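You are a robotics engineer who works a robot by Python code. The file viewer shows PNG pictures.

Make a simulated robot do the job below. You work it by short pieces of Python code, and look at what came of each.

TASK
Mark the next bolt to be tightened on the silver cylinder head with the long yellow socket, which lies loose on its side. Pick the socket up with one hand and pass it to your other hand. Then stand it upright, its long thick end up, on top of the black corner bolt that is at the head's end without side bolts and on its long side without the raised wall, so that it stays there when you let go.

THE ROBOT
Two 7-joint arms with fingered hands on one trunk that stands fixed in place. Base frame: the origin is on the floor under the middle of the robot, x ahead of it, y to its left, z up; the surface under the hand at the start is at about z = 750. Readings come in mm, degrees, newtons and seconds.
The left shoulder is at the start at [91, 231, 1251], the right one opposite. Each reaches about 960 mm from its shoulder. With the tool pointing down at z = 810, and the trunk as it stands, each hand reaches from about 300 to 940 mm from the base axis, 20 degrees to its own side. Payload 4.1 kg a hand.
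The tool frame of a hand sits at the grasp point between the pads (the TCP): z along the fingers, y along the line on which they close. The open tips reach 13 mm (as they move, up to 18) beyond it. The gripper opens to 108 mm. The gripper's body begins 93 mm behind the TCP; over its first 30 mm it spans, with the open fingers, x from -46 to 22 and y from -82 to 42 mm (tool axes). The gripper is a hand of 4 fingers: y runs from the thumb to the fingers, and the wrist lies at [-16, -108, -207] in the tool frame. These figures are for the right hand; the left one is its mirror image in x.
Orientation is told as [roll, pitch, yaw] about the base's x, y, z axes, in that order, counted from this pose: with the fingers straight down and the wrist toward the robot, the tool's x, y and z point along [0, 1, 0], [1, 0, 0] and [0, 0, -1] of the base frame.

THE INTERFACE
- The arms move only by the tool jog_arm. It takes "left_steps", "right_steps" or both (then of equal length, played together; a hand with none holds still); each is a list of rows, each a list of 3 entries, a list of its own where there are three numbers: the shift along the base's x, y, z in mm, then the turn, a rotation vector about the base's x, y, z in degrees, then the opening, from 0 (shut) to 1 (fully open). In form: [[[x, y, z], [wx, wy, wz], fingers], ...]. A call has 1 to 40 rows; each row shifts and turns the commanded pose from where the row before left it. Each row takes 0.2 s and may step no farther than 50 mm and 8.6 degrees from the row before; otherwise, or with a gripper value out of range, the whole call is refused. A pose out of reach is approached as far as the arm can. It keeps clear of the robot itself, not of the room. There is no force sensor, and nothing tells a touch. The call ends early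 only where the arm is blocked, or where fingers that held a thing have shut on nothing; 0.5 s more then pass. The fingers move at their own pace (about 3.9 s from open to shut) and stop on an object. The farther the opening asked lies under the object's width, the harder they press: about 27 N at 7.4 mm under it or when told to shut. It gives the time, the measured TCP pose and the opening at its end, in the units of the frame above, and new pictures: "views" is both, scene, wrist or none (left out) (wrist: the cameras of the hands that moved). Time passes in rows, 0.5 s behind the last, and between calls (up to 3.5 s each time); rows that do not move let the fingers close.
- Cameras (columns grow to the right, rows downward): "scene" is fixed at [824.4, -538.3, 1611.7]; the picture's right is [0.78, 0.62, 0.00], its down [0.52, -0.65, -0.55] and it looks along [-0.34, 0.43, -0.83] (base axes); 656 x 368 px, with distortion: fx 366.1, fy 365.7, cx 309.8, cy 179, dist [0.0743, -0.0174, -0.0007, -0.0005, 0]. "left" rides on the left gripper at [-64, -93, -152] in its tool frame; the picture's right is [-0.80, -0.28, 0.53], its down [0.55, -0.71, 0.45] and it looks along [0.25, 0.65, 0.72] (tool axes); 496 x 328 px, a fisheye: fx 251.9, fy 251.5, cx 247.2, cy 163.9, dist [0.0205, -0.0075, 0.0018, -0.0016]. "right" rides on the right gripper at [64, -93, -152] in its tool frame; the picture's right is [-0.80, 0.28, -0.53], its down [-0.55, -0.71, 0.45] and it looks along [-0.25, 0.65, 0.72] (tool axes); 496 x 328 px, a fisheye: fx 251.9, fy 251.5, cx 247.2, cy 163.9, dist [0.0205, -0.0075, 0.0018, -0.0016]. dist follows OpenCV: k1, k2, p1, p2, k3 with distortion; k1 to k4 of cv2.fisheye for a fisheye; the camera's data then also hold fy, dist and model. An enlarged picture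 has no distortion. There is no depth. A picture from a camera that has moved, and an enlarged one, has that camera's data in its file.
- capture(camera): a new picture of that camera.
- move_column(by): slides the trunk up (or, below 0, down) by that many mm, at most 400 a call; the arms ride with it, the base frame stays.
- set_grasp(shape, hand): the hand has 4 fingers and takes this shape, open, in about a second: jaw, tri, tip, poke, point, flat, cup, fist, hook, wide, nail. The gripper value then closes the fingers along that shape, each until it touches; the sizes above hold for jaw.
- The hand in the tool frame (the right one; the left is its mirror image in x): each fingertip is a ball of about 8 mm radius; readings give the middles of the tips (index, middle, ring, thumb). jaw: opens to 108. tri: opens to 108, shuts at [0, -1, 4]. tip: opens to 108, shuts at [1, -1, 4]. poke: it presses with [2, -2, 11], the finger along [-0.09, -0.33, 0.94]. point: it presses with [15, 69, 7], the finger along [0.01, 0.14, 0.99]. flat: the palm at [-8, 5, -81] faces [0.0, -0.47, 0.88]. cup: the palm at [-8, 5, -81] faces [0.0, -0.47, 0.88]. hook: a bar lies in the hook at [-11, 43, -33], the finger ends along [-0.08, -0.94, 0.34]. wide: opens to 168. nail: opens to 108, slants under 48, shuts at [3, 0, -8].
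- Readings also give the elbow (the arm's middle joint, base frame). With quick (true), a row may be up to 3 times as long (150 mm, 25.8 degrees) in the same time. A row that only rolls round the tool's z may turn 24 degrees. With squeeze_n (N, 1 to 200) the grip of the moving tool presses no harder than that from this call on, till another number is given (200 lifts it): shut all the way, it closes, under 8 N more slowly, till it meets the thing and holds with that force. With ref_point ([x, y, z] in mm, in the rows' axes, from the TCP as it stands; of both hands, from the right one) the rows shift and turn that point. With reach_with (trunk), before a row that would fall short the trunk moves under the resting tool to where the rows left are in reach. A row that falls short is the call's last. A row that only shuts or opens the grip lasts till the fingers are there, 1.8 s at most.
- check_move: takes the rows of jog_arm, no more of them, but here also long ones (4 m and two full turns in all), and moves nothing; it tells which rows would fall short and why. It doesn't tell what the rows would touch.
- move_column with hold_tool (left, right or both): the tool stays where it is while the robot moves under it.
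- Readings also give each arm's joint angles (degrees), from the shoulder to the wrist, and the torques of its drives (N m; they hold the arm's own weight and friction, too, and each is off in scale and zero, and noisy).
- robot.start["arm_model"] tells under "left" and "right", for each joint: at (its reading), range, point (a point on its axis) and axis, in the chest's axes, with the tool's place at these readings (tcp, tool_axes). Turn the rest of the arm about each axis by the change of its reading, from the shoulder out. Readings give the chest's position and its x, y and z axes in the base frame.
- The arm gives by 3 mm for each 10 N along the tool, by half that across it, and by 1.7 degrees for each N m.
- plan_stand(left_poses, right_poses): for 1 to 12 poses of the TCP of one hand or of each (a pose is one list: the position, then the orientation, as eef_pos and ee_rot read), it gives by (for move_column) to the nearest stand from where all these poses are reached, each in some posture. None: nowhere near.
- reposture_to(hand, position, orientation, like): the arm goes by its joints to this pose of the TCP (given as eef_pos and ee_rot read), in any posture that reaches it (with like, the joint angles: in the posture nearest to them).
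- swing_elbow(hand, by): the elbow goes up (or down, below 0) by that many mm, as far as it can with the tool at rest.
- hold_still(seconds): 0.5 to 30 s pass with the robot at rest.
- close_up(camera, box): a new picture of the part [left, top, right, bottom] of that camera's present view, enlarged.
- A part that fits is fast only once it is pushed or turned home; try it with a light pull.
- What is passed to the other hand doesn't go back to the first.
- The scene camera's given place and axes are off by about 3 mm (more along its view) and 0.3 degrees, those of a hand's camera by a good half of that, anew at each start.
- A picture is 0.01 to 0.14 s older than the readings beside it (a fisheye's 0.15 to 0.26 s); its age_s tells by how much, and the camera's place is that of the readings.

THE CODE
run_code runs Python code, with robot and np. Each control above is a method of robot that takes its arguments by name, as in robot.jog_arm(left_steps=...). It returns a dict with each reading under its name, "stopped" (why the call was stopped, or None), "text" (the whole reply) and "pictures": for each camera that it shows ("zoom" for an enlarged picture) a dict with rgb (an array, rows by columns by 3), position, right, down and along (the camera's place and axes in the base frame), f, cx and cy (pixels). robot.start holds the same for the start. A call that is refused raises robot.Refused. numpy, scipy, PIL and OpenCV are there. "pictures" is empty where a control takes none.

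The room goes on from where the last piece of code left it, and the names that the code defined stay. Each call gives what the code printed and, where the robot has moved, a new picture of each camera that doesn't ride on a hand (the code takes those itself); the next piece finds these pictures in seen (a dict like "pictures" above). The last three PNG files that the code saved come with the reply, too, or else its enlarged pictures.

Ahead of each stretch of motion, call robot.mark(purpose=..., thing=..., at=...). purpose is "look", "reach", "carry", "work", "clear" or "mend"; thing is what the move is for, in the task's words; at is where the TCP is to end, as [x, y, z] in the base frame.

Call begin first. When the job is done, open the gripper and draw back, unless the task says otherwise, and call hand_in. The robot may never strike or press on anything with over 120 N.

Request:
begin()

```text
The code runs in /workdir/runs/start0.
clock: 0.0
left_eef_pos: [674.2, -30.5, 1067.3]
left_ee_rot: [0.1, 0.0, 0.0]
left_gripper_width: 107.6
left_shape: jaw
left_fingertips: [[-9.6, 60.9, 3.7], [10.6, 61.5, 3.4], [28.5, 62.5, 0.1], [7.3, -60.3, 2.7]]
left_joint angles: [103.2, 36.3, -88.8, 85.7, -108.2, 68.5, -102.4]
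left_joint torques: [24.31, 6.13, 6.7, -2.06, 0.33, -0.49, -0.18]
left_elbow: [455.3, 297.9, 1363.2]
right_eef_pos: [466.5, -503.9, 1108.3]
right_ee_rot: [0.1, 0.0, 0.0]
right_gripper_width: 107.6
right_shape: jaw
right_fingertips: [[9.4, 61.1, 3.7], [-9.8, 62.7, 3.9], [-28.1, 61.9, -0.5], [-7.0, -61.7, 2.0]]
right_joint angles: [3.5, 145.5, -39.1, 133.2, 61.8, -1.3, 68.7]
right_joint torques: [8.48, 14.17, 4.9, -4.9, -0.29, 0.18, 0.16]
right_elbow: [80.1, -469.8, 1529.9]
trunk travel left (down, up): [-733.0, 207.0]
chest position: [8.9, -7.2, 1227.3]
chest axes: [[1.0, 0.0002, -0.0072], [-0.0002, 1.0, 0.0053], [0.0072, -0.0053, 1.0]]
at 0 s; pictures: scene
```

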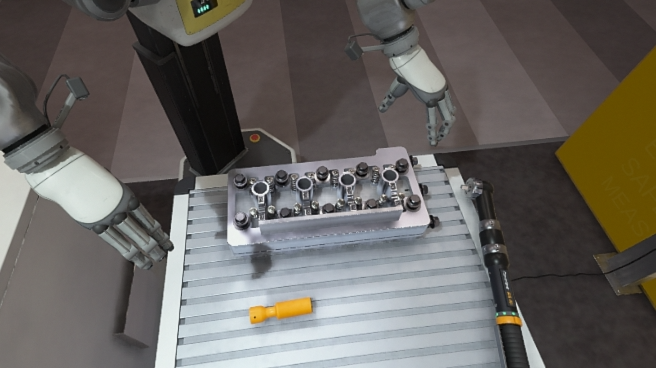

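```python
import numpy as np, cv2, json
from PIL import Image
print(robot.start.keys())
print(robot.start['arm_model'])
p=robot.start['pictures']['scene']
print({k:v for k,v in p.items() if k!='rgb'})
z1=robot.close_up(camera='scene',box=[210,130,450,270])
z2=robot.close_up(camera='scene',box=[230,275,340,340])
for i,z in enumerate([z1,z2]):
    q=z['pictures']['zoom']; print({k:v for k,v in q.items() if k!='rgb'},q['rgb'].shape)
    Image.fromarray(q['rgb']).save(f'z{i}.png')
```

```text
dict_keys(['stopped', 'text', 'clock', 'left_eef_pos', 'left_ee_rot', 'left_gripper_width', 'left_shape', 'left_fingertips', 'left_joint angles', 'left_joint torques', 'left_elbow', 'right_eef_pos', 'right_ee_rot', 'right_gripper_width', 'right_shape', 'right_fingertips', 'right_joint angles', 'right_joint torques', 'right_elbow', 'trunk travel left (down, up)', 'chest position', 'chest axes', 'pictures', 'arm_model'])
{'left': {'at': [103.18, 36.27, -88.84, 85.74, -108.21, 68.51, -102.37], 'range': [[-66.0, 170.0], [-23.0, 147.0], [-147.0, 147.0], [2.0, 144.0], [-164.0, 164.0], [-115.0, 115.0], [-172.0, 172.0]], 'point': [[61.2, 172.1, -0.7], [82.2, 238.0, 24.6], [187.6, 266.7, 60.0], [443.6, 304.4, 136.7], [512.1, 218.3, 130.1], [547.6, -0.4, 55.6], [581.3, -0.9, 12.1]], 'axis': [[0.0021, -0.9569, -0.2905], [-0.2347, -0.2828, 0.93], [-0.918, -0.2502, -0.3078], [0.2411, 0.264, -0.9339], [-0.3822, 0.9104, 0.1587], [0.772, 0.2202, 0.5962], [-0.6125, 0.0074, 0.7904]], 'slides': [False, False, False, False, False, False, False], 'tcp': [658.6, -18.6, -149.7], 'tool_axes': [[-0.0003, 1.0, -0.0097], [0.9999, 0.0005, 0.0135], [0.0135, -0.0096, -0.9999]]}, 'right': {'at': [3.54, 145.55, -39.13, 133.2, 61.76, -1.28, 68.72], 'range': [[-66.0, 170.0], [-23.0, 147.0], [-147.0, 147.0], [2.0, 144.0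], [-164.0, 164.0], [-115.0, 115.0], [-172.0, 172.0]], 'point': [[61.2, -159.2, 1.1], [62.5, -232.8, 1.5], [57.4, -297.3, 96.4], [71.0, -463.8, 308.3], [152.8, -486.2, 237.8], [339.7, -506.3, 98.8], [373.3, -506.6, 55.3]], 'axis': [[-0.0022, -0.9538, 0.3006], [-0.9976, -0.0185, -0.066], [-0.0442, -0.5617, 0.8261], [0.589, 0.6533, 0.4757], [0.6185, 0.0145, -0.7857], [0.7369, -0.3578, 0.5735], [0.6122, -0.0064, -0.7907]], 'slides': [False, False, False, False, False, False, False], 'tcp': [450.6, -491.7, -106.9], 'tool_axes': [[-0.0004, 1.0, -0.0085], [0.9999, 0.0005, 0.0131], [0.0131, -0.0084, -0.9999]]}}
{'position': array([ 824.4, -538.3, 1611.7]), 'right': array([0.7842, 0.6206, 0.    ]), 'down': array([ 0.5168, -0.653 , -0.5536]), 'along': array([-0.3435,  0.4341, -0.8328]), 'f': 366.1, 'cx': 309.8, 'cy': 179.0, 'fy': 365.7, 'dist': array([ 0.0743, -0.0174, -0.0007, -0.0005,  0.    ]), 'model': 'radial', 'age_s': 0.07}
{'position': array([ 824.4, -538.3, 1611.7]), 'right': array([0.7842, 0.6206, 0.    ]), 'down': array([ 0.5168, -0.653 , -0.5536]), 'along': array([-0.3435,  0.4341, -0.8328]), 'f': 977.4, 'cx': 275.0, 'cy': 130.6, 'age_s': 0.07} (373, 656, 3)
{'position': array([ 824.4, -538.3, 1611.7]), 'right': array([0.7842, 0.6206, 0.    ]), 'down': array([ 0.5168, -0.653 , -0.5536]), 'along': array([-0.3435,  0.4341, -0.8328]), 'f': 2141.8, 'cx': 471.3, 'cy': -558.2, 'age_s': 0.07} (373, 656, 3)
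at 0 s; pictures: z0.png, z1.png
```

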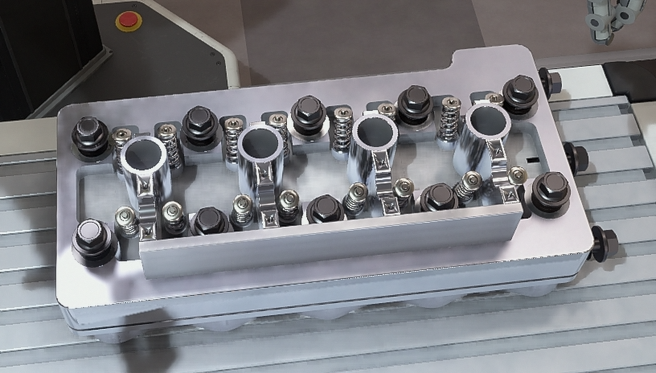

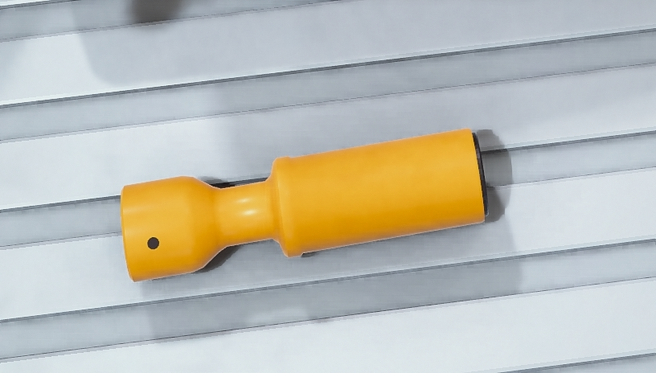

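```python
def info(q): return {k:(np.round(v,4).tolist() if isinstance(v,np.ndarray) else v) for k,v in q.items() if k!='rgb'}
L0=robot.capture(camera='left')['pictures']['left']
R0=robot.capture(camera='right')['pictures']['right']
print(info(L0));print(info(R0))
Image.fromarray(L0['rgb']).resize((992,656),Image.LANCZOS).save('l.png')
Image.fromarray(R0['rgb']).resize((992,656),Image.LANCZOS).save('r.png')
zb=robot.close_up(camera='scene',box=[205,155,305,235])['pictures']['zoom']
print(info(zb),zb['rgb'].shape)
Image.fromarray(zb['rgb']).save('zb.png')
```

```text
{'position': [581.7, -94.6, 1219.2], 'right': [-0.2828, -0.7981, -0.532], 'down': [-0.7062, 0.5486, -0.4475], 'along': [0.649, 0.2492, -0.7188], 'f': 251.9, 'cx': 247.2, 'cy': 163.9, 'fy': 251.5, 'dist': [0.0205, -0.0075, 0.0018, -0.0016], 'model': 'fisheye', 'age_s': 0.162}
{'position': [374.9, -439.5, 1259.1], 'right': [0.284, -0.7987, 0.5305], 'down': [-0.7067, -0.5482, -0.4472], 'along': [0.648, -0.2479, -0.7202], 'f': 251.9, 'cx': 247.2, 'cy': 163.9, 'fy': 251.5, 'dist': [0.0205, -0.0075, 0.0018, -0.0016], 'model': 'fisheye', 'age_s': 0.257}
{'position': [824.4, -538.3, 1611.7], 'right': [0.7842, 0.6206, 0.0], 'down': [0.5168, -0.653, -0.5536], 'along': [-0.3435, 0.4341, -0.8328], 'f': 1708.3, 'cx': 582.2, 'cy': 111.8, 'age_s': 0.07} (373, 656, 3)
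at 0 s; pictures: l.png, r.png, zb.png
```

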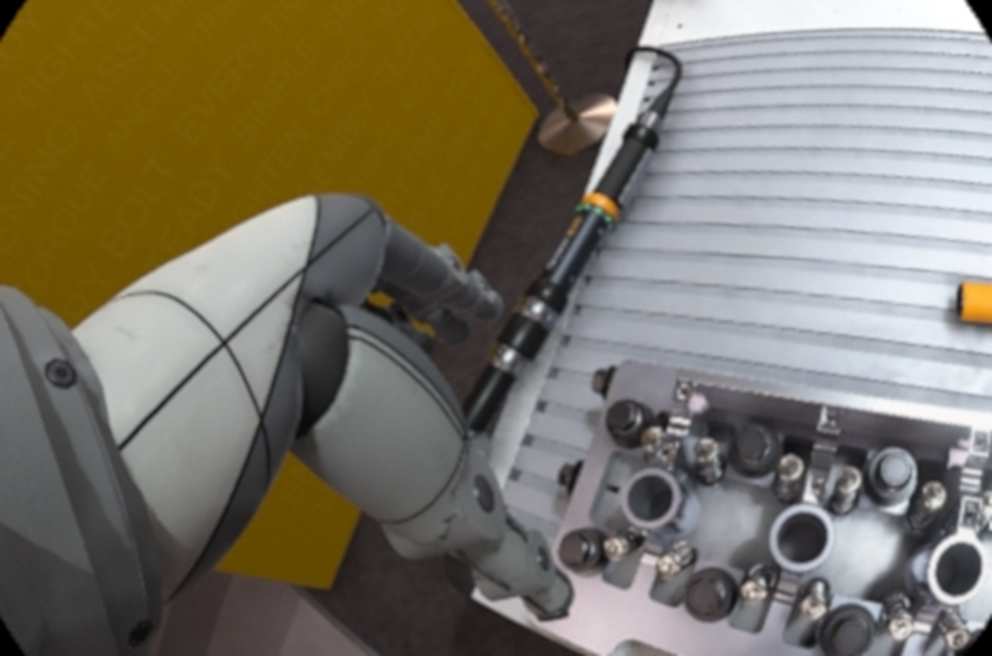

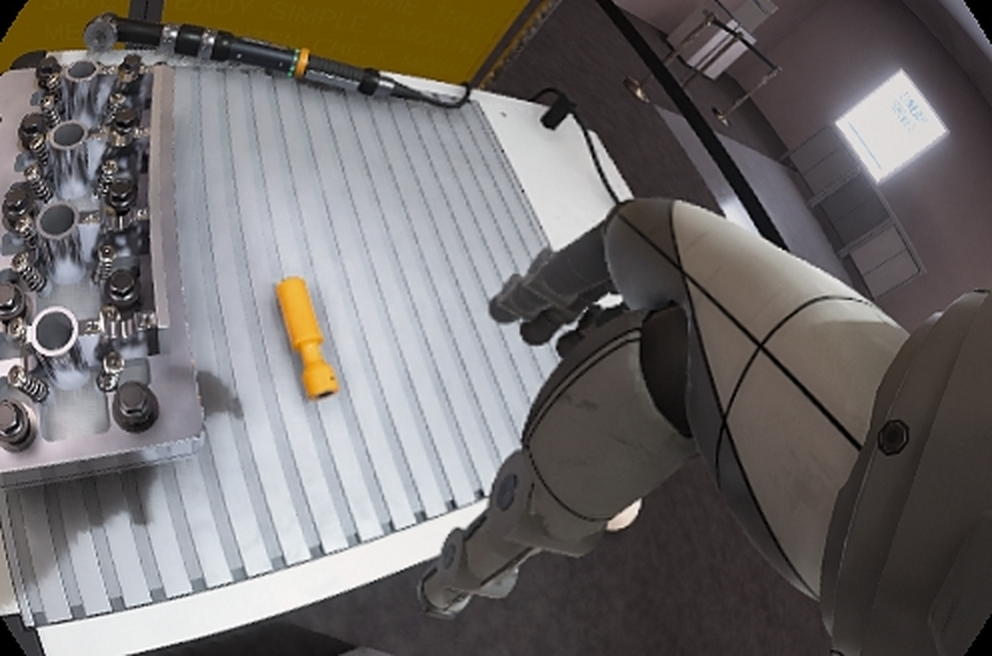

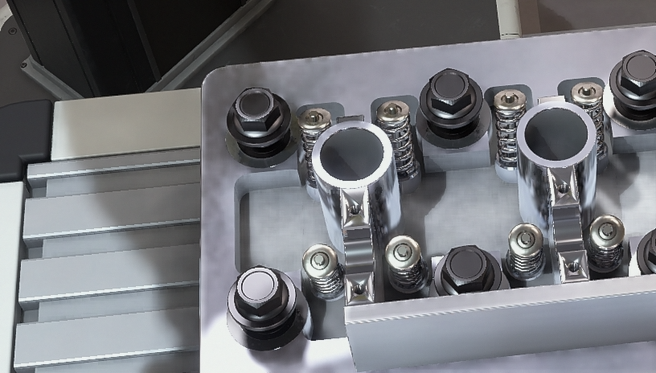

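```python
rs=robot.close_up(camera='right',box=[110,125,200,215])['pictures']['zoom']
rb=robot.close_up(camera='right',box=[0,140,110,240])['pictures']['zoom']
zt=robot.close_up(camera='scene',box=[220,160,280,200])['pictures']['zoom']
for n,q in [('rs',rs),('rb',rb),('zt',zt)]:
    print(info(q),q['rgb'].shape); Image.fromarray(q['rgb']).resize((q['rgb'].shape[1]*2,q['rgb'].shape[0]*2),Image.LANCZOS).save(n+'.png')
```

```text
{'position': [374.9, -439.5, 1259.1], 'right': [0.284, -0.7987, 0.5305], 'down': [-0.7067, -0.5482, -0.4472], 'along': [0.648, -0.2479, -0.7202], 'f': 1177.5, 'cx': 718.8, 'cy': 215.3, 'age_s': 0.257} (496, 496, 3)
{'position': [374.9, -439.5, 1259.1], 'right': [0.284, -0.7987, 0.5305], 'down': [-0.7067, -0.5482, -0.4472], 'along': [0.648, -0.2479, -0.7202], 'f': 533.7, 'cx': 817.9, 'cy': 159.3, 'age_s': 0.257} (496, 496, 3)
{'position': [824.4, -538.3, 1611.7], 'right': [0.7842, 0.6206, 0.0], 'down': [0.5168, -0.653, -0.5536], 'along': [-0.3435, 0.4341, -0.8328], 'f': 3413.0, 'cx': 883.3, 'cy': 177.3, 'age_s': 0.07} (373, 656, 3)
at 0 s; pictures: rs.png, rb.png, zt.png
```

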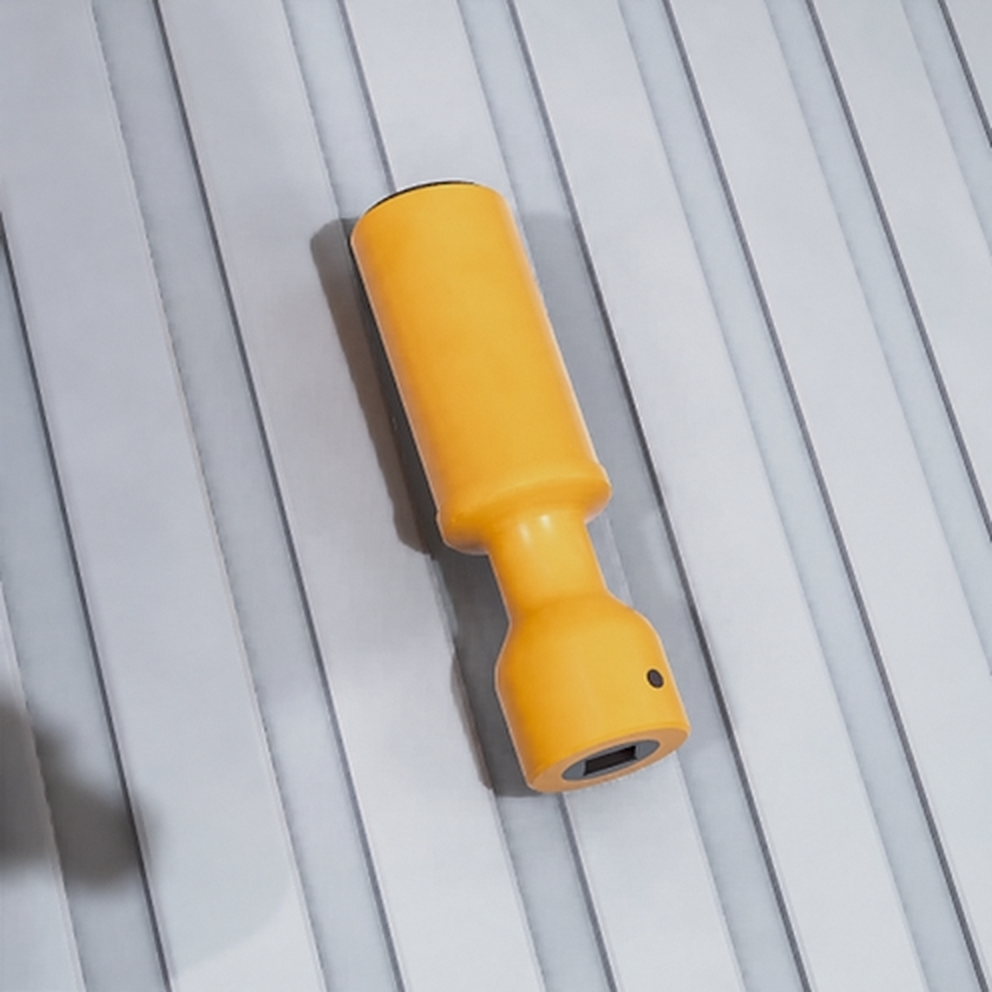

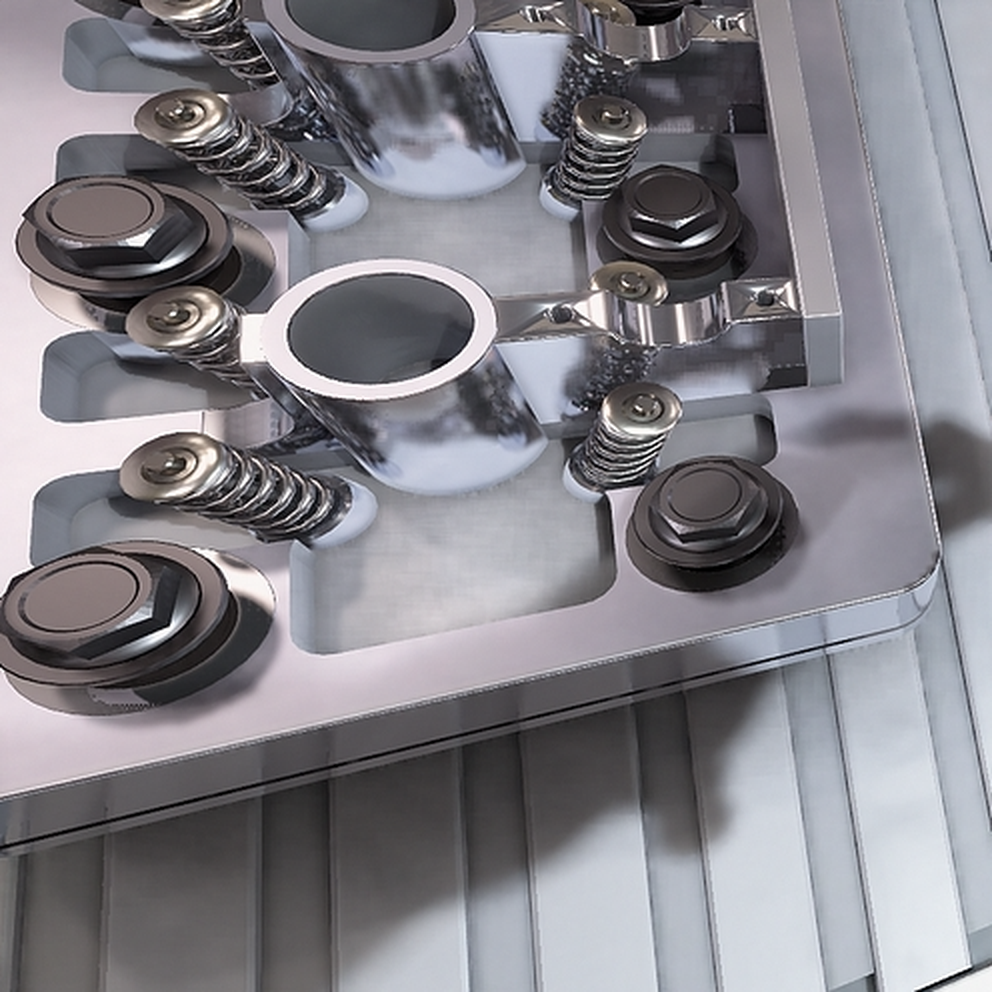

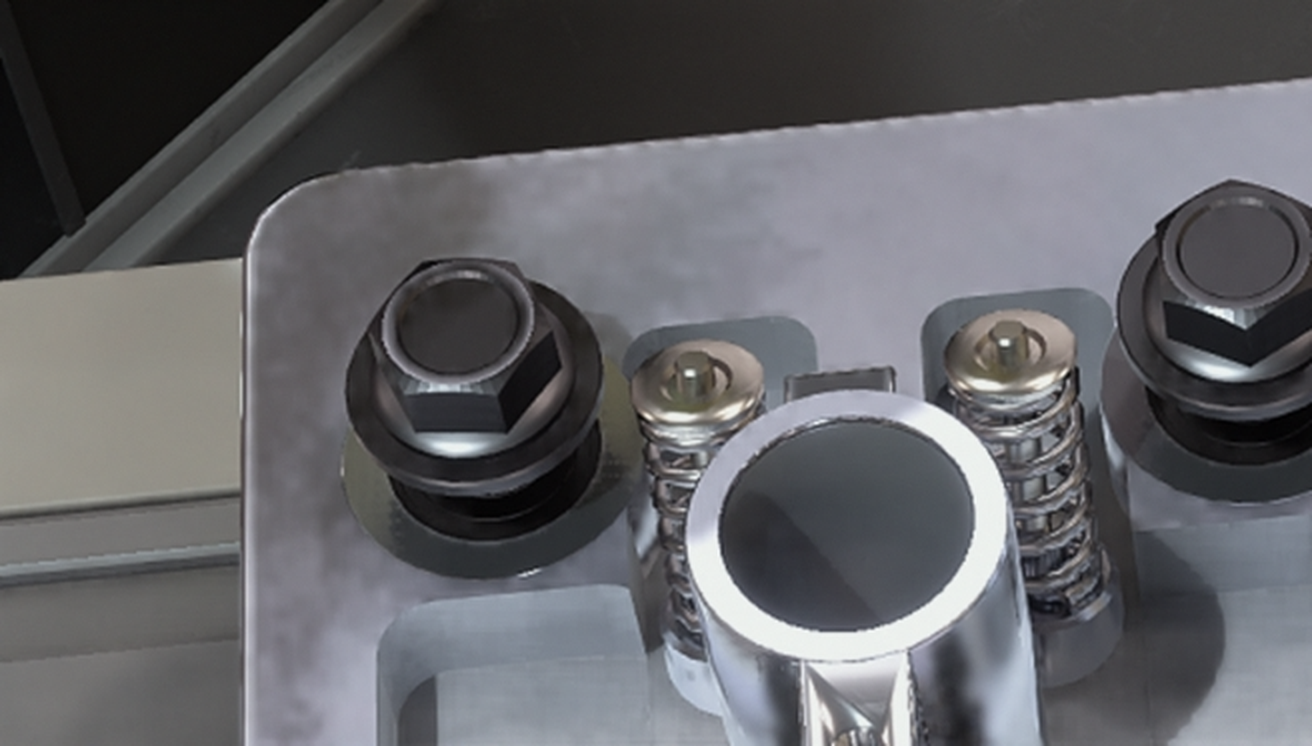

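```python
def ray(q,u,v):
    if 'model' in q and q.get('dist') is not None:
        K=np.array([[q['f'],0,q['cx']],[0,q.get('fy',q['f']),q['cy']],[0,0,1.]])
        pt=np.array([[[u,v]]],float)
        if q['model']=='fisheye': x,y=cv2.fisheye.undistortPoints(pt,K,np.array(q['dist'],float))[0,0]
        else: x,y=cv2.undistortPoints(pt,K,np.array(q['dist'],float))[0,0]
    else:
        x=(u-q['cx'])/q['f']; y=(v-q['cy'])/q['f']
    d=x*np.array(q['right'])+y*np.array(q['down'])+np.array(q['along'])
    return np.array(q['position'],float),d/np.linalg.norm(d)
def proj(q,P):
    P=np.atleast_2d(P)-np.array(q['position'])
    M=np.linalg.inv(np.array([q['right'],q['down'],q['along']]).T)
    c=P@M.T
    if 'model' in q and q.get('dist') is not None:
        K=np.array([[q['f'],0,q['cx']],[0,q.get('fy',q['f']),q['cy']],[0,0,1.]])
        if q['model']=='fisheye': return cv2.fisheye.projectPoints(c[None],np.zeros(3),np.zeros(3),K,np.array(q['dist'],float))[0][0]
        return cv2.projectPoints(c,np.zeros(3),np.zeros(3),K,np.array(q['dist'],float))[0][:,0]
    return np.c_[q['cx']+q['f']*c[:,0]/c[:,2],q['cy']+q['f']*c[:,1]/c[:,2]]
def tri(*rays):
    A=np.zeros((3,3));b=np.zeros(3)
    for o,d in rays:
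        M=np.eye(3)-np.outer(d,d);A+=M;b+=M@o
    P=np.linalg.solve(A,b)
    return P,[round(float(np.linalg.norm(np.cross(P-o,d))),2) for o,d in rays]
def onz(r,z):
    o,d=r; return o+d*(z-o[2])/d[2]
def r2(q,u,v,s=2): return ray(q,(u+.5)/s-.5,(v+.5)/s-.5)
Z0=z1['pictures']['zoom'];Z1=z2['pictures']['zoom']
np.set_printoptions(precision=2,suppress=True)
print('target',tri(r2(zt,459,320),r2(rb,74,598)))
print('corner2',tri(ray(zb,257,286),r2(rb,706,494)))
print('bolt2',tri(r2(zt,1237,247),r2(rb,98,208)))
print('tube',tri(r2(zt,847,525),r2(rb,381,328)))
print('spring',tri(r2(zt,694,361),r2(rb,168,461)))
print('spring2',tri(r2(zt,1008,330),r2(rb,175,312)))
print('pin',tri(ray(Z1,153,243),r2(rs,655,678)))
```

```text
target (array([ 386.17, -256.81,  879.31]), [0.38, 0.38])
corner2 (array([ 461.22, -331.67,  878.09]), [0.87, 0.87])
bolt2 (array([ 457.46, -185.81,  878.93]), [0.12, 0.12])
tube (array([ 457.14, -256.68,  899.44]), [0.42, 0.42])
spring (array([ 415.76, -244.24,  881.2 ]), [0.45, 0.45])
spring2 (array([ 444.03, -215.8 ,  880.54]), [0.87, 0.87])
pin (array([ 613.56, -460.2 ,  789.11]), [0.9, 0.9])
at 0 s; pictures: none, as the robot has not moved
```

```python
def ymask(rgb):
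    hsv=cv2.cvtColor(rgb,cv2.COLOR_RGB2HSV)
    m=((hsv[...,0]>10)&(hsv[...,0]<32)&(hsv[...,1]>90)&(hsv[...,2]>90)).astype(np.uint8)
    n,l,s,c=cv2.connectedComponentsWithStats(m)
    k=1+np.argmax(s[1:,4]); m=(l==k).astype(np.uint8)
    cs,_=cv2.findContours(m,cv2.RETR_EXTERNAL,cv2.CHAIN_APPROX_NONE)
    m=np.zeros_like(m);cv2.drawContours(m,cs,-1,1,-1)
    return m,cs[0][:,0].astype(float)
def symplane(q,c):
    D=np.array([ray(q,u,v)[1] for u,v in c])
    w,V=np.linalg.eigh(D.T@D); return V[:,0],D
mA,cA=ymask(Z1['rgb']);mB,cB=ymask(rs['rgb'])
pa=np.argwhere(mA)[::7,::-1];pb=np.argwhere(mB)[::7,::-1]
nA,_=symplane(Z1,pa);nB,_=symplane(rs,pb)
ax=np.cross(nA,nB);ax/=np.linalg.norm(ax); ax*=np.sign(ax[0])
P0=np.linalg.solve(np.array([nA,nB,ax]),[nA@Z1['position'],nB@rs['position'],ax@np.array([613.56,-460.2,789.11])])
print(ax,P0,np.degrees(np.arctan2(ax[1],ax[0])),np.degrees(np.arcsin(ax[2])))
import matplotlib; matplotlib.use('Agg'); import matplotlib.pyplot as plt
plt.figure(figsize=(14,6))
for q,c in [(Z1,cA),(rs,cB)]:
    S=[]
    for u,v in c:
        o,d=ray(q,u,v); n=np.cross(ax,d);n/=np.linalg.norm(n)
        r=(o-P0)@n
        t=np.linalg.lstsq(np.c_[ax,-d],o-P0,rcond=None)[0][0]
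        S.append((t,r))
    S=np.array(S);plt.plot(S[:,0],S[:,1],'.',ms=2)
plt.axis('equal');plt.grid();plt.savefig('prof.png')
```

```text
[0.67 0.74 0.01] [ 607.09 -454.2   772.3 ] 47.73077751608286 0.29325452741506153
Traceback (most recent call last):
  File "code5", line 19, in <module>
    import matplotlib; matplotlib.use('Agg'); import matplotlib.pyplot as plt
    ^^^^^^^^^^^^^^^^^
ModuleNotFoundError: No module named 'matplotlib'
at 0 s; pictures: none, as the robot has not moved
```

```python
def prof(views,P0,ax,name='prof.png'):
    im=np.full((500,1500,3),255,np.uint8)
    s=8
    for t in range(-30,150,10):
        cv2.line(im,(int((t+30)*s),0),(int((t+30)*s),500),(220,220,220));cv2.putText(im,str(t),(int((t+30)*s),490),0,.4,(0,0,0))
    for r in range(-30,31,10):
        cv2.line(im,(0,250-r*s),(1500,250-r*s),(220,220,220));cv2.putText(im,str(r),(0,250-r*s),0,.4,(0,0,0))
    out=[]
    for (q,c),col in zip(views,[(255,0,0),(0,0,255),(0,150,0)]):
        S=[]
        for u,v in c:
            o,d=ray(q,u,v); n=np.cross(ax,d);n/=np.linalg.norm(n)
            r=(o-P0)@n
            t=np.linalg.lstsq(np.c_[ax,-d],o-P0,rcond=None)[0][0]
            S.append((t,r)); cv2.circle(im,(int((t+30)*s),int(250-r*s)),1,col,-1)
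        out.append(np.array(S))
    Image.fromarray(im).save(name); return out
o=prof([(Z1,cA),(rs,cB)],P0,ax)
```

```text
at 0 s; pictures: prof.png
```

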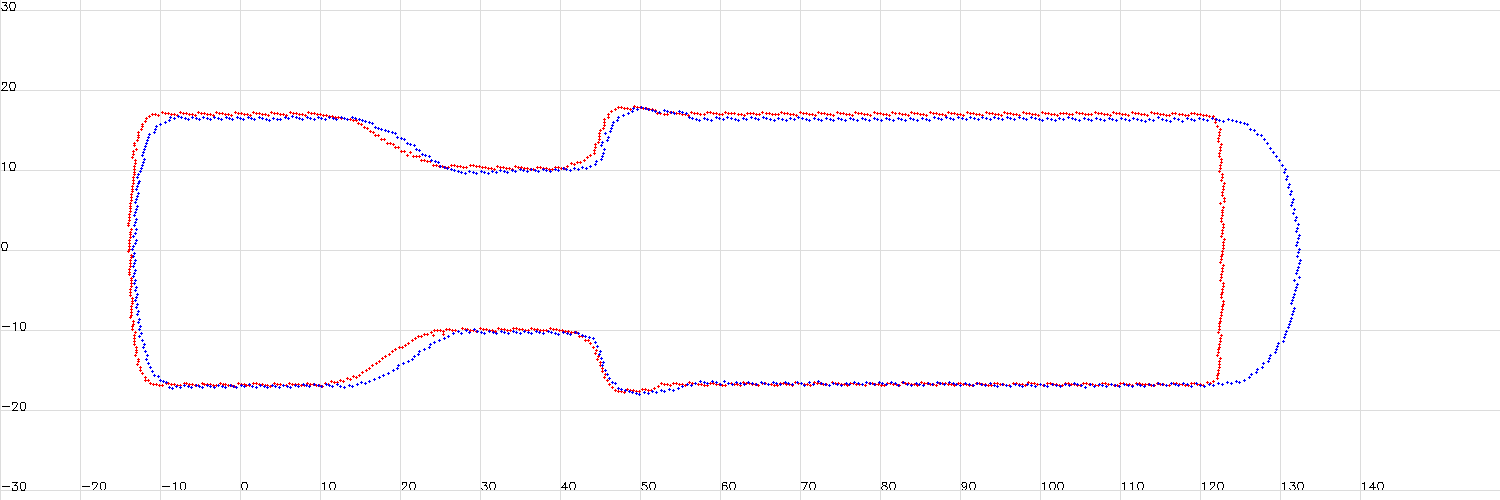

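```python
from scipy.spatial.transform import Rotation as Rot, Slerp
from scipy.interpolate import CubicSpline, PchipInterpolator
RR0=np.array([[0,1,0],[1,0,0],[0,0,-1.]]).T
def Rof(e): return Rot.from_euler('xyz',e,degrees=True).as_matrix()@RR0
def eof(R): return Rot.from_matrix(R@RR0.T).as_euler('xyz',degrees=True)
def pose(st,h): return np.array(st[h+'_eef_pos'],float),Rof(st[h+'_ee_rot'])
def torows(Ps,Rs,gs):
    return [[(Ps[i]-Ps[i-1]).tolist(),np.degrees(Rot.from_matrix(Rs[i]@Rs[i-1].T).as_rotvec()).tolist(),float(gs[i])] for i in range(1,len(Ps))]
def ease(u): return .5*(u*u*(3-2*u))+.5*u
def bez(pts,u):
    pts=[np.array(p,float) for p in pts]
    while len(pts)>1: pts=[a*(1-u)+b*u for a,b in zip(pts,pts[1:])]
    return pts[0]
def path(pts,Ra,Rb,ga,gb,n,rspan=(0,1),gspan=(0,1)):
    rv=Rot.from_matrix(Rb@Ra.T).as_rotvec()
    U=np.linspace(0,1,n+1)
    f=lambda u,s:np.clip((u-s[0])/(s[1]-s[0]),0,1)
    Ps=[bez(pts,ease(u)) for u in U]
    Rs=[Rot.from_rotvec(rv*ease(f(u,rspan))).as_matrix()@Ra for u in U]
    gs=[ga+(gb-ga)*f(u,gspan) for u in U]
    return torows(Ps,Rs,gs)
def mx(rows): return max(np.linalg.norm(r[0]) for r in rows),max(np.linalg.norm(r[1]) for r in rows)
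def show(st,hs=('left','right')):
    print('t',st['clock'],'stopped',st['stopped'],'chest',st['chest position'])
    for h in hs:
        for k in ['eef_pos','ee_rot','gripper_width','fingertips','joint angles','joint torques','elbow']: print(' ',h,k,st[h+'_'+k])
st=robot.start
axh=np.array([ax[0],ax[1],0]);axh/=np.linalg.norm(axh)
Sb=P0-12*axh
G=Sb+78*axh; G[2]=772
Rg=Rof([0,0,47.7-90]); print(G)
pr,Rr=pose(st,'right');pl,Rl=pose(st,'left')
Rh=np.array([[0,0,1],Rg[:,1],Rg[:,0]]).T; print(np.linalg.det(Rh),eof(Rh))
H=np.array([570,-220,1030.])
a=path([pr,G+[0,0,250],G+[0,0,90]],Rr,Rg,1,.65,12)+path([G+[0,0,90],G],Rg,Rg,.65,.65,4)
b=path([G,G+[0,0,200],H],Rg,Rh,.2,.2,18,rspan=(.15,1))
print(mx(a),mx(b))
print(robot.check_move(right_steps=a+b)['text'])
B=np.array([386.2,-256.8,879.])
for yaw in [-30,-45,-60]:
    RL=Rof([0,0,yaw])
    c=path([pl,H+[0,60,120],H+[0,0,100]],Rl,RL,1,.65,12)+path([H+[0,0,100],H+[0,0,40]],RL,RL,.65,.65,3)+path([H+[0,0,40],B+[0,0,190],B+[0,0,118]],RL,RL,.2,.2,10)
    print(yaw,robot.check_move(left_steps=c)['text'])
```

```text
[ 651.48 -405.36  772.  ]
0.9999999999999998 [ 90.    0.  -42.3]
(np.float64(35.409404438132654), np.float64(4.381782516487615)) (np.float64(22.836857048581706), np.float64(7.344962847371419))
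right hand would fall short: row 8, 9, 10, 11, 12, 13, 14, 15, 16, 28, 29, 30, 31, 32, 33, 34 (row 8: joint 1, 2 at its end (1 is at the shoulder); short by 11.0 mm and 1.0 degrees; another posture of the arm reaches the last pose; with reach_with the robot looks for a place from which the rows are in reach)
right fingertips at the last pose, as now bent (base frame): [[616.0, -256.0, 1039.0], [617.0, -257.0, 1020.0], [614.0, -260.0, 1002.0], [524.0, -175.0, 1023.0]]
-30 every row is in reach
left fingertips at the last pose, as now bent (base frame): [[433.0, -293.0, 993.0], [442.0, -277.0, 993.0], [452.0, -262.0, 997.0], [335.0, -219.0, 995.0]]
-45 every row is in reach
left fingertips at the last pose, as now bent (base frame): [[421.0, -305.0, 993.0], [434.0, -291.0, 993.0], [448.0, -279.0, 997.0], [346.0, -207.0, 995.0]]
-60 every row is in reach
left fingertips at the last pose, as now bent (base frame): [[407.0, -312.0, 993.0], [423.0, -303.0, 993.0], [439.0, -295.0, 997.0], [360.0, -199.0, 995.0]]
at 0 s; pictures: scene
```

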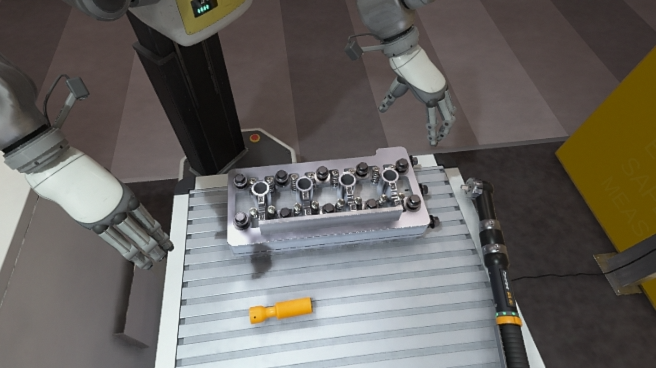

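```python
from scipy.optimize import least_squares
AM=robot.start['arm_model']
def fk(h,q,s=None):
    s=s or st
    m=AM[h];R=np.eye(3);t=np.zeros(3);pts=[]
    for i in range(7):
        a=np.array(m['axis'][i]);a=a/np.linalg.norm(a);p=np.array(m['point'][i])
        pts.append(R@p+t)
        Ri=Rot.from_rotvec(a*np.radians(q[i]-m['at'][i])).as_matrix()
        t=t+R@(p-Ri@p);R=R@Ri
    C=np.array(s['chest axes']).T;c=np.array(s['chest position'])
    return C@(R@np.array(m['tcp'])+t)+c, C@R@np.array(m['tool_axes']).T, np.array(pts)@C.T+c
print(fk('right',st['right_joint angles']))
def ik(h,P,R,q0,w=0.02,qref=None):
    rg=np.array(AM[h]['range']);qref=q0 if qref is None else qref
    def f(q):
        p,r,_=fk(h,q)
        return np.r_[p-P,300*Rot.from_matrix(r@R.T).as_rotvec(),w*(q-qref)]
    s=least_squares(f,np.clip(q0,rg[:,0]+1,rg[:,1]-1),bounds=(rg[:,0],rg[:,1]))
    return s.x,np.linalg.norm(s.fun[:6])
rng=np.random.default_rng(0)
rg=np.array(AM['right']['range'])
for nm,P,R in [('pre',G+[0,0,110],Rg),('H',H,Rh)]:
    sols=[]
    for i in range(30):
        q,e=ik('right',P,R,rng.uniform(rg[:,0],rg[:,1]))
        if e<1: sols.append(np.r_[q,fk('right',q)[2][3]])
    print(nm);print(np.round(np.array(sorted(sols,key=lambda s:s[-1]))))
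```

```text
(array([ 458.81, -498.14, 1114.15]), array([[-0.  ,  1.  ,  0.01],
       [ 1.  ,  0.  , -0.  ],
       [-0.  ,  0.01, -1.  ]]), array([[  70.14, -166.39, 1227.12],
       [  71.44, -240.  , 1227.12],
       [  67.09, -305.08, 1321.66],
       [  82.38, -472.88, 1532.43],
       [ 163.65, -494.8 , 1461.17],
       [ 349.5 , -514.  , 1320.62],
       [ 382.76, -514.04, 1276.86]]))
pre
[[  29.    3.   33.  104.  160.   93. -172.  287. -260.  906.]
 [  28.    8.    9.   97.  -18.  -95.   34.  285. -281.  907.]
 [  29.    5.   13.   96.  -21.  -93.   30.  290. -260.  908.]
 [  47.  -16.   50.   93.  -44.  -77.    4.  344. -117.  976.]
 [  27.   42.   -6.   97. -164.   95. -128.  267. -477.  992.]
 [  31.   51.  -18.   95. -155.   91. -117.  274. -513. 1042.]
 [  74.  -22.   91.   91.  -58.  -57.  -14.  395.  -56. 1092.]
 [  42.   64.  -58.  107.   32.  -83.   98.  286. -545. 1118.]
 [  44.   64.  -44.   93. -141.   82. -102.  296. -544. 1133.]
 [  50.   66.  -54.   93. -137.   78.  -98.  305. -546. 1163.]
 [  63.   69.  -74.   92. -131.   71.  -90.  324. -540. 1218.]
 [ 101.  -10.  146.  108.  145.   33.  108.  438.  -66. 1244.]
 [ 102.  -10.  147.  108.  145.   32.  108.  438.  -67. 1247.]
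 [ 106.   -1.  147.   89.  -74.  -22.  -41.  452. -109. 1297.]
 [  88.   67. -112.   91. -122.   56.  -77.  362. -500. 1307.]
 [ 102.   60. -147.  109.   41.  -46.  142.  383. -458. 1358.]
 [ 102.   60. -147.  109.   41.  -46.  142.  383. -458. 1358.]]
H
[[  -1.  -12.   27.  122. -125.   49. -146.   90. -173.  849.]
 [  -1.  -17.   12.  137.   28.  -53.   54.   96. -135.  858.]
 [  -6.   19.    8.  124. -143.   30. -102.   59. -370.  866.]
 [   3.  -23.   18.  138.   31.  -59.   47.  114.  -99.  872.]
 [  -5.   34.    0.  128. -164.   29.  -70.   71. -454.  908.]
 [  -5.   34.    0.  128. -164.   29.  -70.   71. -454.  908.]
 [  -5.   34.    0.  128. -164.   29.  -70.   71. -454.  908.]
 [  -0.   46.  -30.  123.  -45.  -33.  172.   94. -504.  949.]
 [  -0.   46.  -30.  123.  -45.  -33.  172.   94. -504.  949.]
 [   4.   56.  -19.  135.  164.   40.  -23.  122. -552. 1008.]
 [  13.   66.  -34.  137.  154.   49.   -6.  163. -579. 1069.]
 [  42.   76.  -71.  140.  145.   66.   15.  242. -583. 1171.]
 [  42.   76.  -71.  140.  145.   66.   15.  242. -583. 1171.]
 [  95.  -23.  140.  136.   23. -113.  -18.  398.  -10. 1186.]
 [  61.   74. -112.  123.  -55.  -74. -135.  289. -563. 1208.]
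 [  57.   76.  -89.  140.  143.   73.   23.  277. -570. 1209.]
 [  57.   76.  -90.  140.  143.   73.   23.  278. -570. 1210.]
 [  68.   74. -104.  140.  142.   79.   28.  307. -553. 1240.]
 [  78.   68. -135.  123.  -52.  -84. -126.  339. -529. 1256.]
 [  78.   68. -135.  123.  -52.  -84. -125.  339. -529. 1256.]
 [  78.   70. -117.  140.  142.   85.   34.  337. -529. 1267.]
 [  81.   69. -120.  140.  142.   86.   36.  346. -521. 1274.]]
at 0 s; pictures: none, as the robot has not moved
```

```python
q0=np.array(st['right_joint angles'])
PG=G+[0,0,85]
q1,e=ik('right',PG,Rg,np.array([35,55,-45,105,22,-88,85.]));print(q1,e)
for u in np.linspace(0,1,11):
    p,r,pts=fk('right',q0+(q1-q0)*u);print(np.round(p),np.round(eof(r)),np.round(pts[3]),np.round(pts[5]))
q=q1
for P,R in [(G,Rg),(H,Rh),(H+[40,0,0],Rh)]:
    q,e=ik('right',P,R,q);print(np.round(q),round(e,2),np.round(fk('right',q)[2][3:]).tolist())
```

```text
[ 31.84  54.32 -43.49 103.65  23.86 -87.22  88.15] 0.00034272607399044
[ 459. -498. 1114.] [-0. -0.  0.] [  82. -473. 1532.] [ 349. -514. 1321.]
[ 475. -523. 1093.] [-0. -1. -4.] [  78. -518. 1492.] [ 360. -531. 1297.]
[ 492. -542. 1068.] [-0. -2. -8.] [  80. -556. 1445.] [ 374. -542. 1271.]
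[ 512. -555. 1040.] [  0.  -3. -12.] [  87. -586. 1394.] [ 391. -546. 1241.]
[ 533. -560. 1010.] [  1.  -4. -17.] [ 101. -607. 1339.] [ 412. -543. 1210.]
[ 555. -557.  979.] [  1.  -4. -21.] [ 120. -617. 1283.] [ 435. -532. 1179.]
[ 577. -546.  949.] [  1.  -3. -26.] [ 145. -618. 1228.] [ 460. -512. 1149.]
[ 599. -524.  920.] [  2.  -3. -30.] [ 173. -608. 1176.] [ 486. -483. 1121.]
[ 620. -493.  894.] [  1.  -2. -35.] [ 204. -588. 1127.] [ 513. -446. 1097.]
[ 638. -453.  873.] [  1.  -1. -39.] [ 237. -558. 1084.] [ 538. -399. 1077.]
[ 651. -405.  857.] [ -0.  -0. -42.] [ 269. -520. 1047.] [ 561. -345. 1064.]
[ 29.  50. -48.  94.  17. -78.  90.] 0.0 [[260.0, -500.0, 1012.0], [354.0, -454.0, 977.0], [561.0, -345.0, 979.0], [585.0, -367.0, 935.0]]
[ -7.  13. -11. 132.   0. -33. 102.] 0.01 [[54.0, -322.0, 852.0], [158.0, -297.0, 882.0], [351.0, -300.0, 1014.0], [405.0, -290.0, 1014.0]]
[ -1.  13. -10. 126.   1. -33. 102.] 0.0 [[94.0, -322.0, 853.0], [197.0, -297.0, 882.0], [391.0, -300.0, 1014.0], [445.0, -290.0, 1014.0]]
at 0 s; pictures: none, as the robot has not moved
```

```python
w=tri(ray(zb,346,322),r2(rb,841,314));print('wall corner',w)
assert w[0][2]<915
robot.mark(purpose='reach',thing='long yellow socket',at=G.tolist())
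st=robot.reposture_to(hand='right',position=PG.tolist(),orientation=[0,0,-42.3],like=[37,59,-51,104,28,-85,93])
show(st)
R1=robot.capture(camera='right')['pictures']['right']
def sv(q,n,s=2): Image.fromarray(q['rgb']).resize((int(q['rgb'].shape[1]*s),int(q['rgb'].shape[0]*s)),Image.LANCZOS).save(n+'.png')
sv(R1,'r')
```

```text
wall corner (array([ 517.17, -326.33,  898.94]), [0.01, 0.01])
t 3.8 stopped None chest [9.6, -5.5, 1225.8]
  left eef_pos [674.2, -30.4, 1067.4]
  left ee_rot [0.1, 0.0, 0.0]
  left gripper_width 107.6
  left fingertips [[-9.6, 60.9, 3.7], [10.6, 61.5, 3.4], [28.5, 62.5, 0.1], [7.3, -60.3, 2.7]]
  left joint angles [103.0, 36.2, -88.4, 85.8, -108.4, 68.9, -102.4]
  left joint torques [24.27, 6.32, 6.84, -2.01, 0.35, -0.48, -0.18]
  left elbow [455.3, 297.9, 1363.2]
  right eef_pos [652.0, -405.3, 857.2]
  right ee_rot [0.1, -0.1, -42.4]
  right gripper_width 107.6
  right fingertips [[9.4, 61.1, 3.7], [-9.8, 62.7, 3.9], [-28.1, 61.9, -0.5], [-7.0, -61.7, 2.0]]
  right joint angles [34.2, 58.0, -48.4, 106.6, 25.8, -86.8, 92.9]
  right joint torques [19.57, 13.43, 9.67, 3.43, -1.75, -0.14, 0.15]
  right elbow [271.0, -529.5, 1069.6]
at 4 s; pictures: scene, r.png
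```

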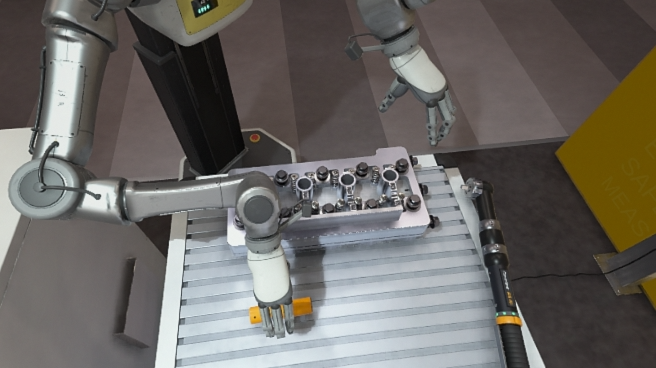

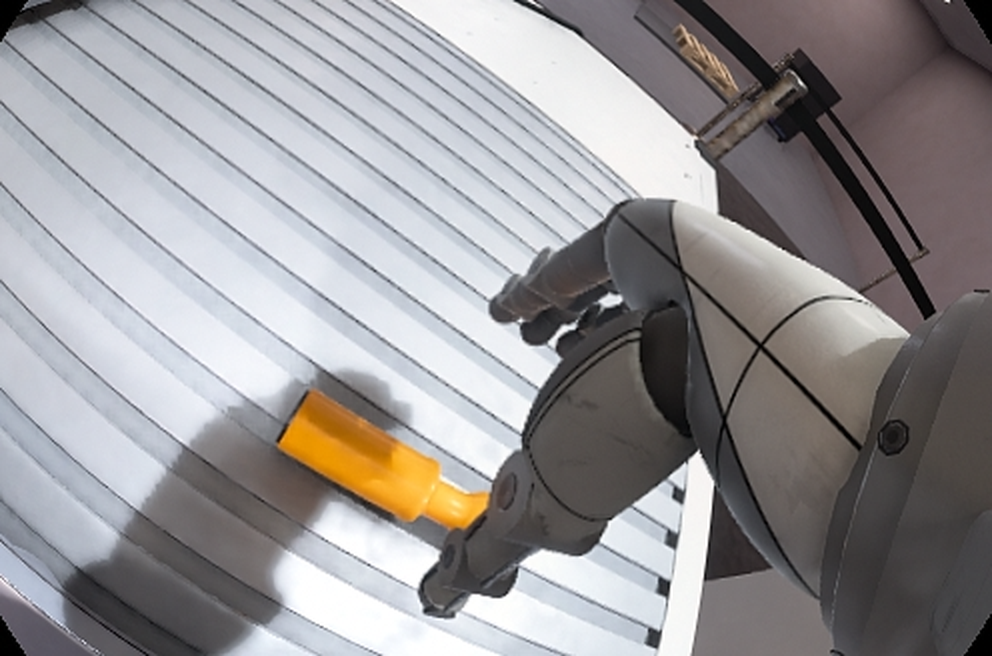

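```python
rs2=robot.close_up(camera='right',box=[125,170,265,290])['pictures']['zoom']
mC,cC=ymask(rs2['rgb'])
sv(rs2,'rs2')
o=prof([(Z1,cA),(rs,cB),(rs2,cC)],P0,ax)
# fit axis on the long cylinder's edges
def fitcyl(views,P0,ax,spans,r0=None,tol=4,verbose=True):
    e1=np.cross(ax,[0.3,-0.5,0.2]);e1/=np.linalg.norm(e1);e2=np.cross(ax,e1)
    Os=[];Ds=[];Vs=[]
    for k,(q,c) in enumerate(views):
        for u,v in c:
            o,d=ray(q,u,v); n=np.cross(ax,d);n/=np.linalg.norm(n)
            r=(o-P0)@n;t=np.linalg.lstsq(np.c_[ax,-d],o-P0,rcond=None)[0][0]
            if abs(abs(r)-17)<tol and any(a<t<b for a,b in spans): Os.append(o);Ds.append(d);Vs.append((k,np.sign(r),.5*np.linalg.norm(o-P0)/q['f']))
    Os=np.array(Os);Ds=np.array(Ds);Vs=np.array(Vs)
    def un(x):
        a=ax+x[2]/100*e1+x[3]/100*e2;return P0+x[0]*e1+x[1]*e2,a/np.linalg.norm(a)
    def f(x):
        P,a=un(x);n=np.cross(a,Ds);n/=np.linalg.norm(n,axis=1)[:,None]
        return np.abs(((Os-P)*n).sum(1))+Vs[:,2]-(r0 or x[4])
    s=least_squares(f,[0,0,0,0,17],loss='cauchy',f_scale=.3)
    if verbose:
        for k in range(len(views)):
            for sg in (-1,1):
                m=(Vs[:,0]==k)&(Vs[:,1]==sg)
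                if m.any():print('  view',k,sg,m.sum(),round(np.median(s.fun[m]),2),round(s.fun[m].std(),2))
    return (*un(s.x),s.x[4])
print(fitcyl([(Z1,cA),(rs,cB),(rs2,cC)],P0,ax,[(60,118)]))
print(fitcyl([(rs,cB),(rs2,cC)],P0,ax,[(60,118)],r0=17))
print(fitcyl([(Z1,cA),(rs2,cC)],P0,ax,[(60,118)]))
```

```text
view 0 -1 151 -0.07 0.1
  view 0 1 149 -0.08 0.11
  view 1 -1 113 0.89 0.18
  view 1 1 115 -1.62 0.12
  view 2 -1 157 -0.03 0.12
  view 2 1 166 0.12 0.09
(array([ 606.74, -453.88,  771.13]), array([0.67, 0.74, 0.  ]), np.float64(17.20859366381793))
  view 0 -1 113 0.34 0.14
  view 0 1 115 -0.04 0.13
  view 1 -1 157 -0.11 0.14
  view 1 1 166 1.91 0.11
(array([ 609.23, -456.09,  764.17]), array([ 0.68,  0.73, -0.02]), np.float64(17.0))
  view 0 -1 151 -0.06 0.1
  view 0 1 149 -0.07 0.11
  view 1 -1 157 0.06 0.12
  view 1 1 166 0.06 0.09
(array([ 606.7 , -453.84,  770.96]), array([0.67, 0.74, 0.  ]), np.float64(17.203600547969266))
at 4 s; pictures: rs2.png, prof.png
```

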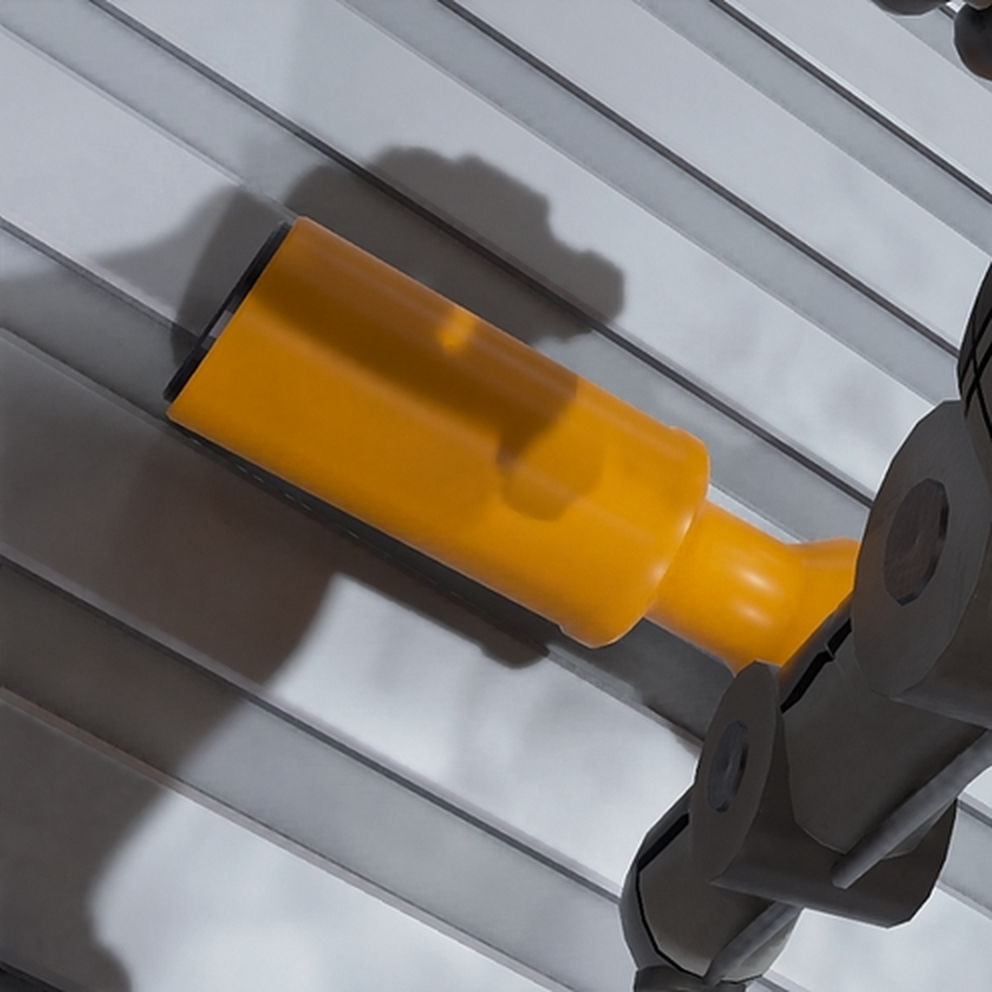

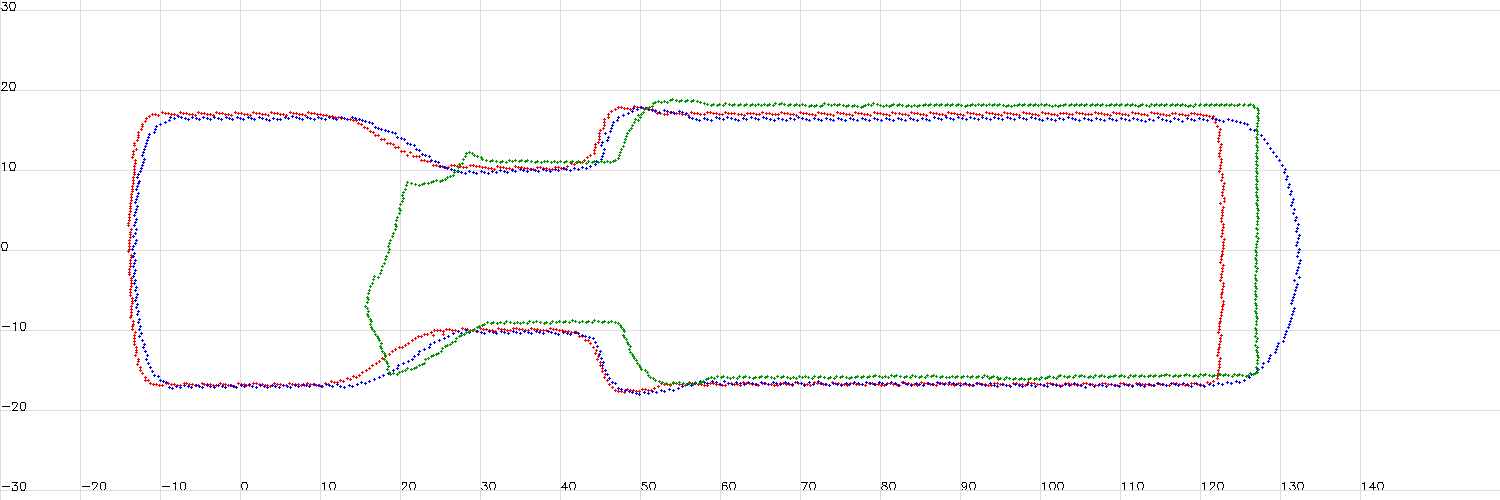

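```python
G=np.array([607,-454.1,0])+69*axh;G[2]=772
pr,Rr=pose(st,'right')
rows=path([pr,G+[0,0,40],G],Rr,Rg,1,.56,8)
rows+=[[[0,0,0],[0,0,0],.2]]*2
print(robot.check_move(right_steps=rows)['text'])
robot.mark(purpose='reach',thing='long yellow socket',at=G.tolist())
st=robot.jog_arm(right_steps=rows,views='wrist')
show(st,['right'])
sv(robot.capture(camera='right')['pictures']['right'],'r')
sv(robot.close_up(camera='scene',box=[220,260,340,350])['pictures']['zoom'],'s')
```

```text
every row is in reach
right fingertips at the last pose, as now bent (base frame): [[704.0, -437.0, 768.0], [692.0, -452.0, 768.0], [680.0, -465.0, 772.0], [603.0, -367.0, 770.0]]
t 8.4 stopped None chest [9.4, -5.7, 1225.4]
  right eef_pos [651.5, -401.4, 772.4]
  right ee_rot [0.0, 0.2, -42.4]
  right gripper_width 25.3
  right fingertips [[9.2, 19.1, 2.8], [-9.9, 18.3, 5.8], [-26.6, 14.6, -0.3], [-2.8, -25.5, 3.3]]
  right joint angles [30.9, 52.5, -52.4, 97.3, 19.3, -78.8, 94.6]
  right joint torques [19.08, 12.65, 8.97, 1.93, -2.02, -0.09, 0.21]
  right elbow [264.5, -508.1, 1028.8]
at 8 s; pictures: scene, r.png, s.png
```

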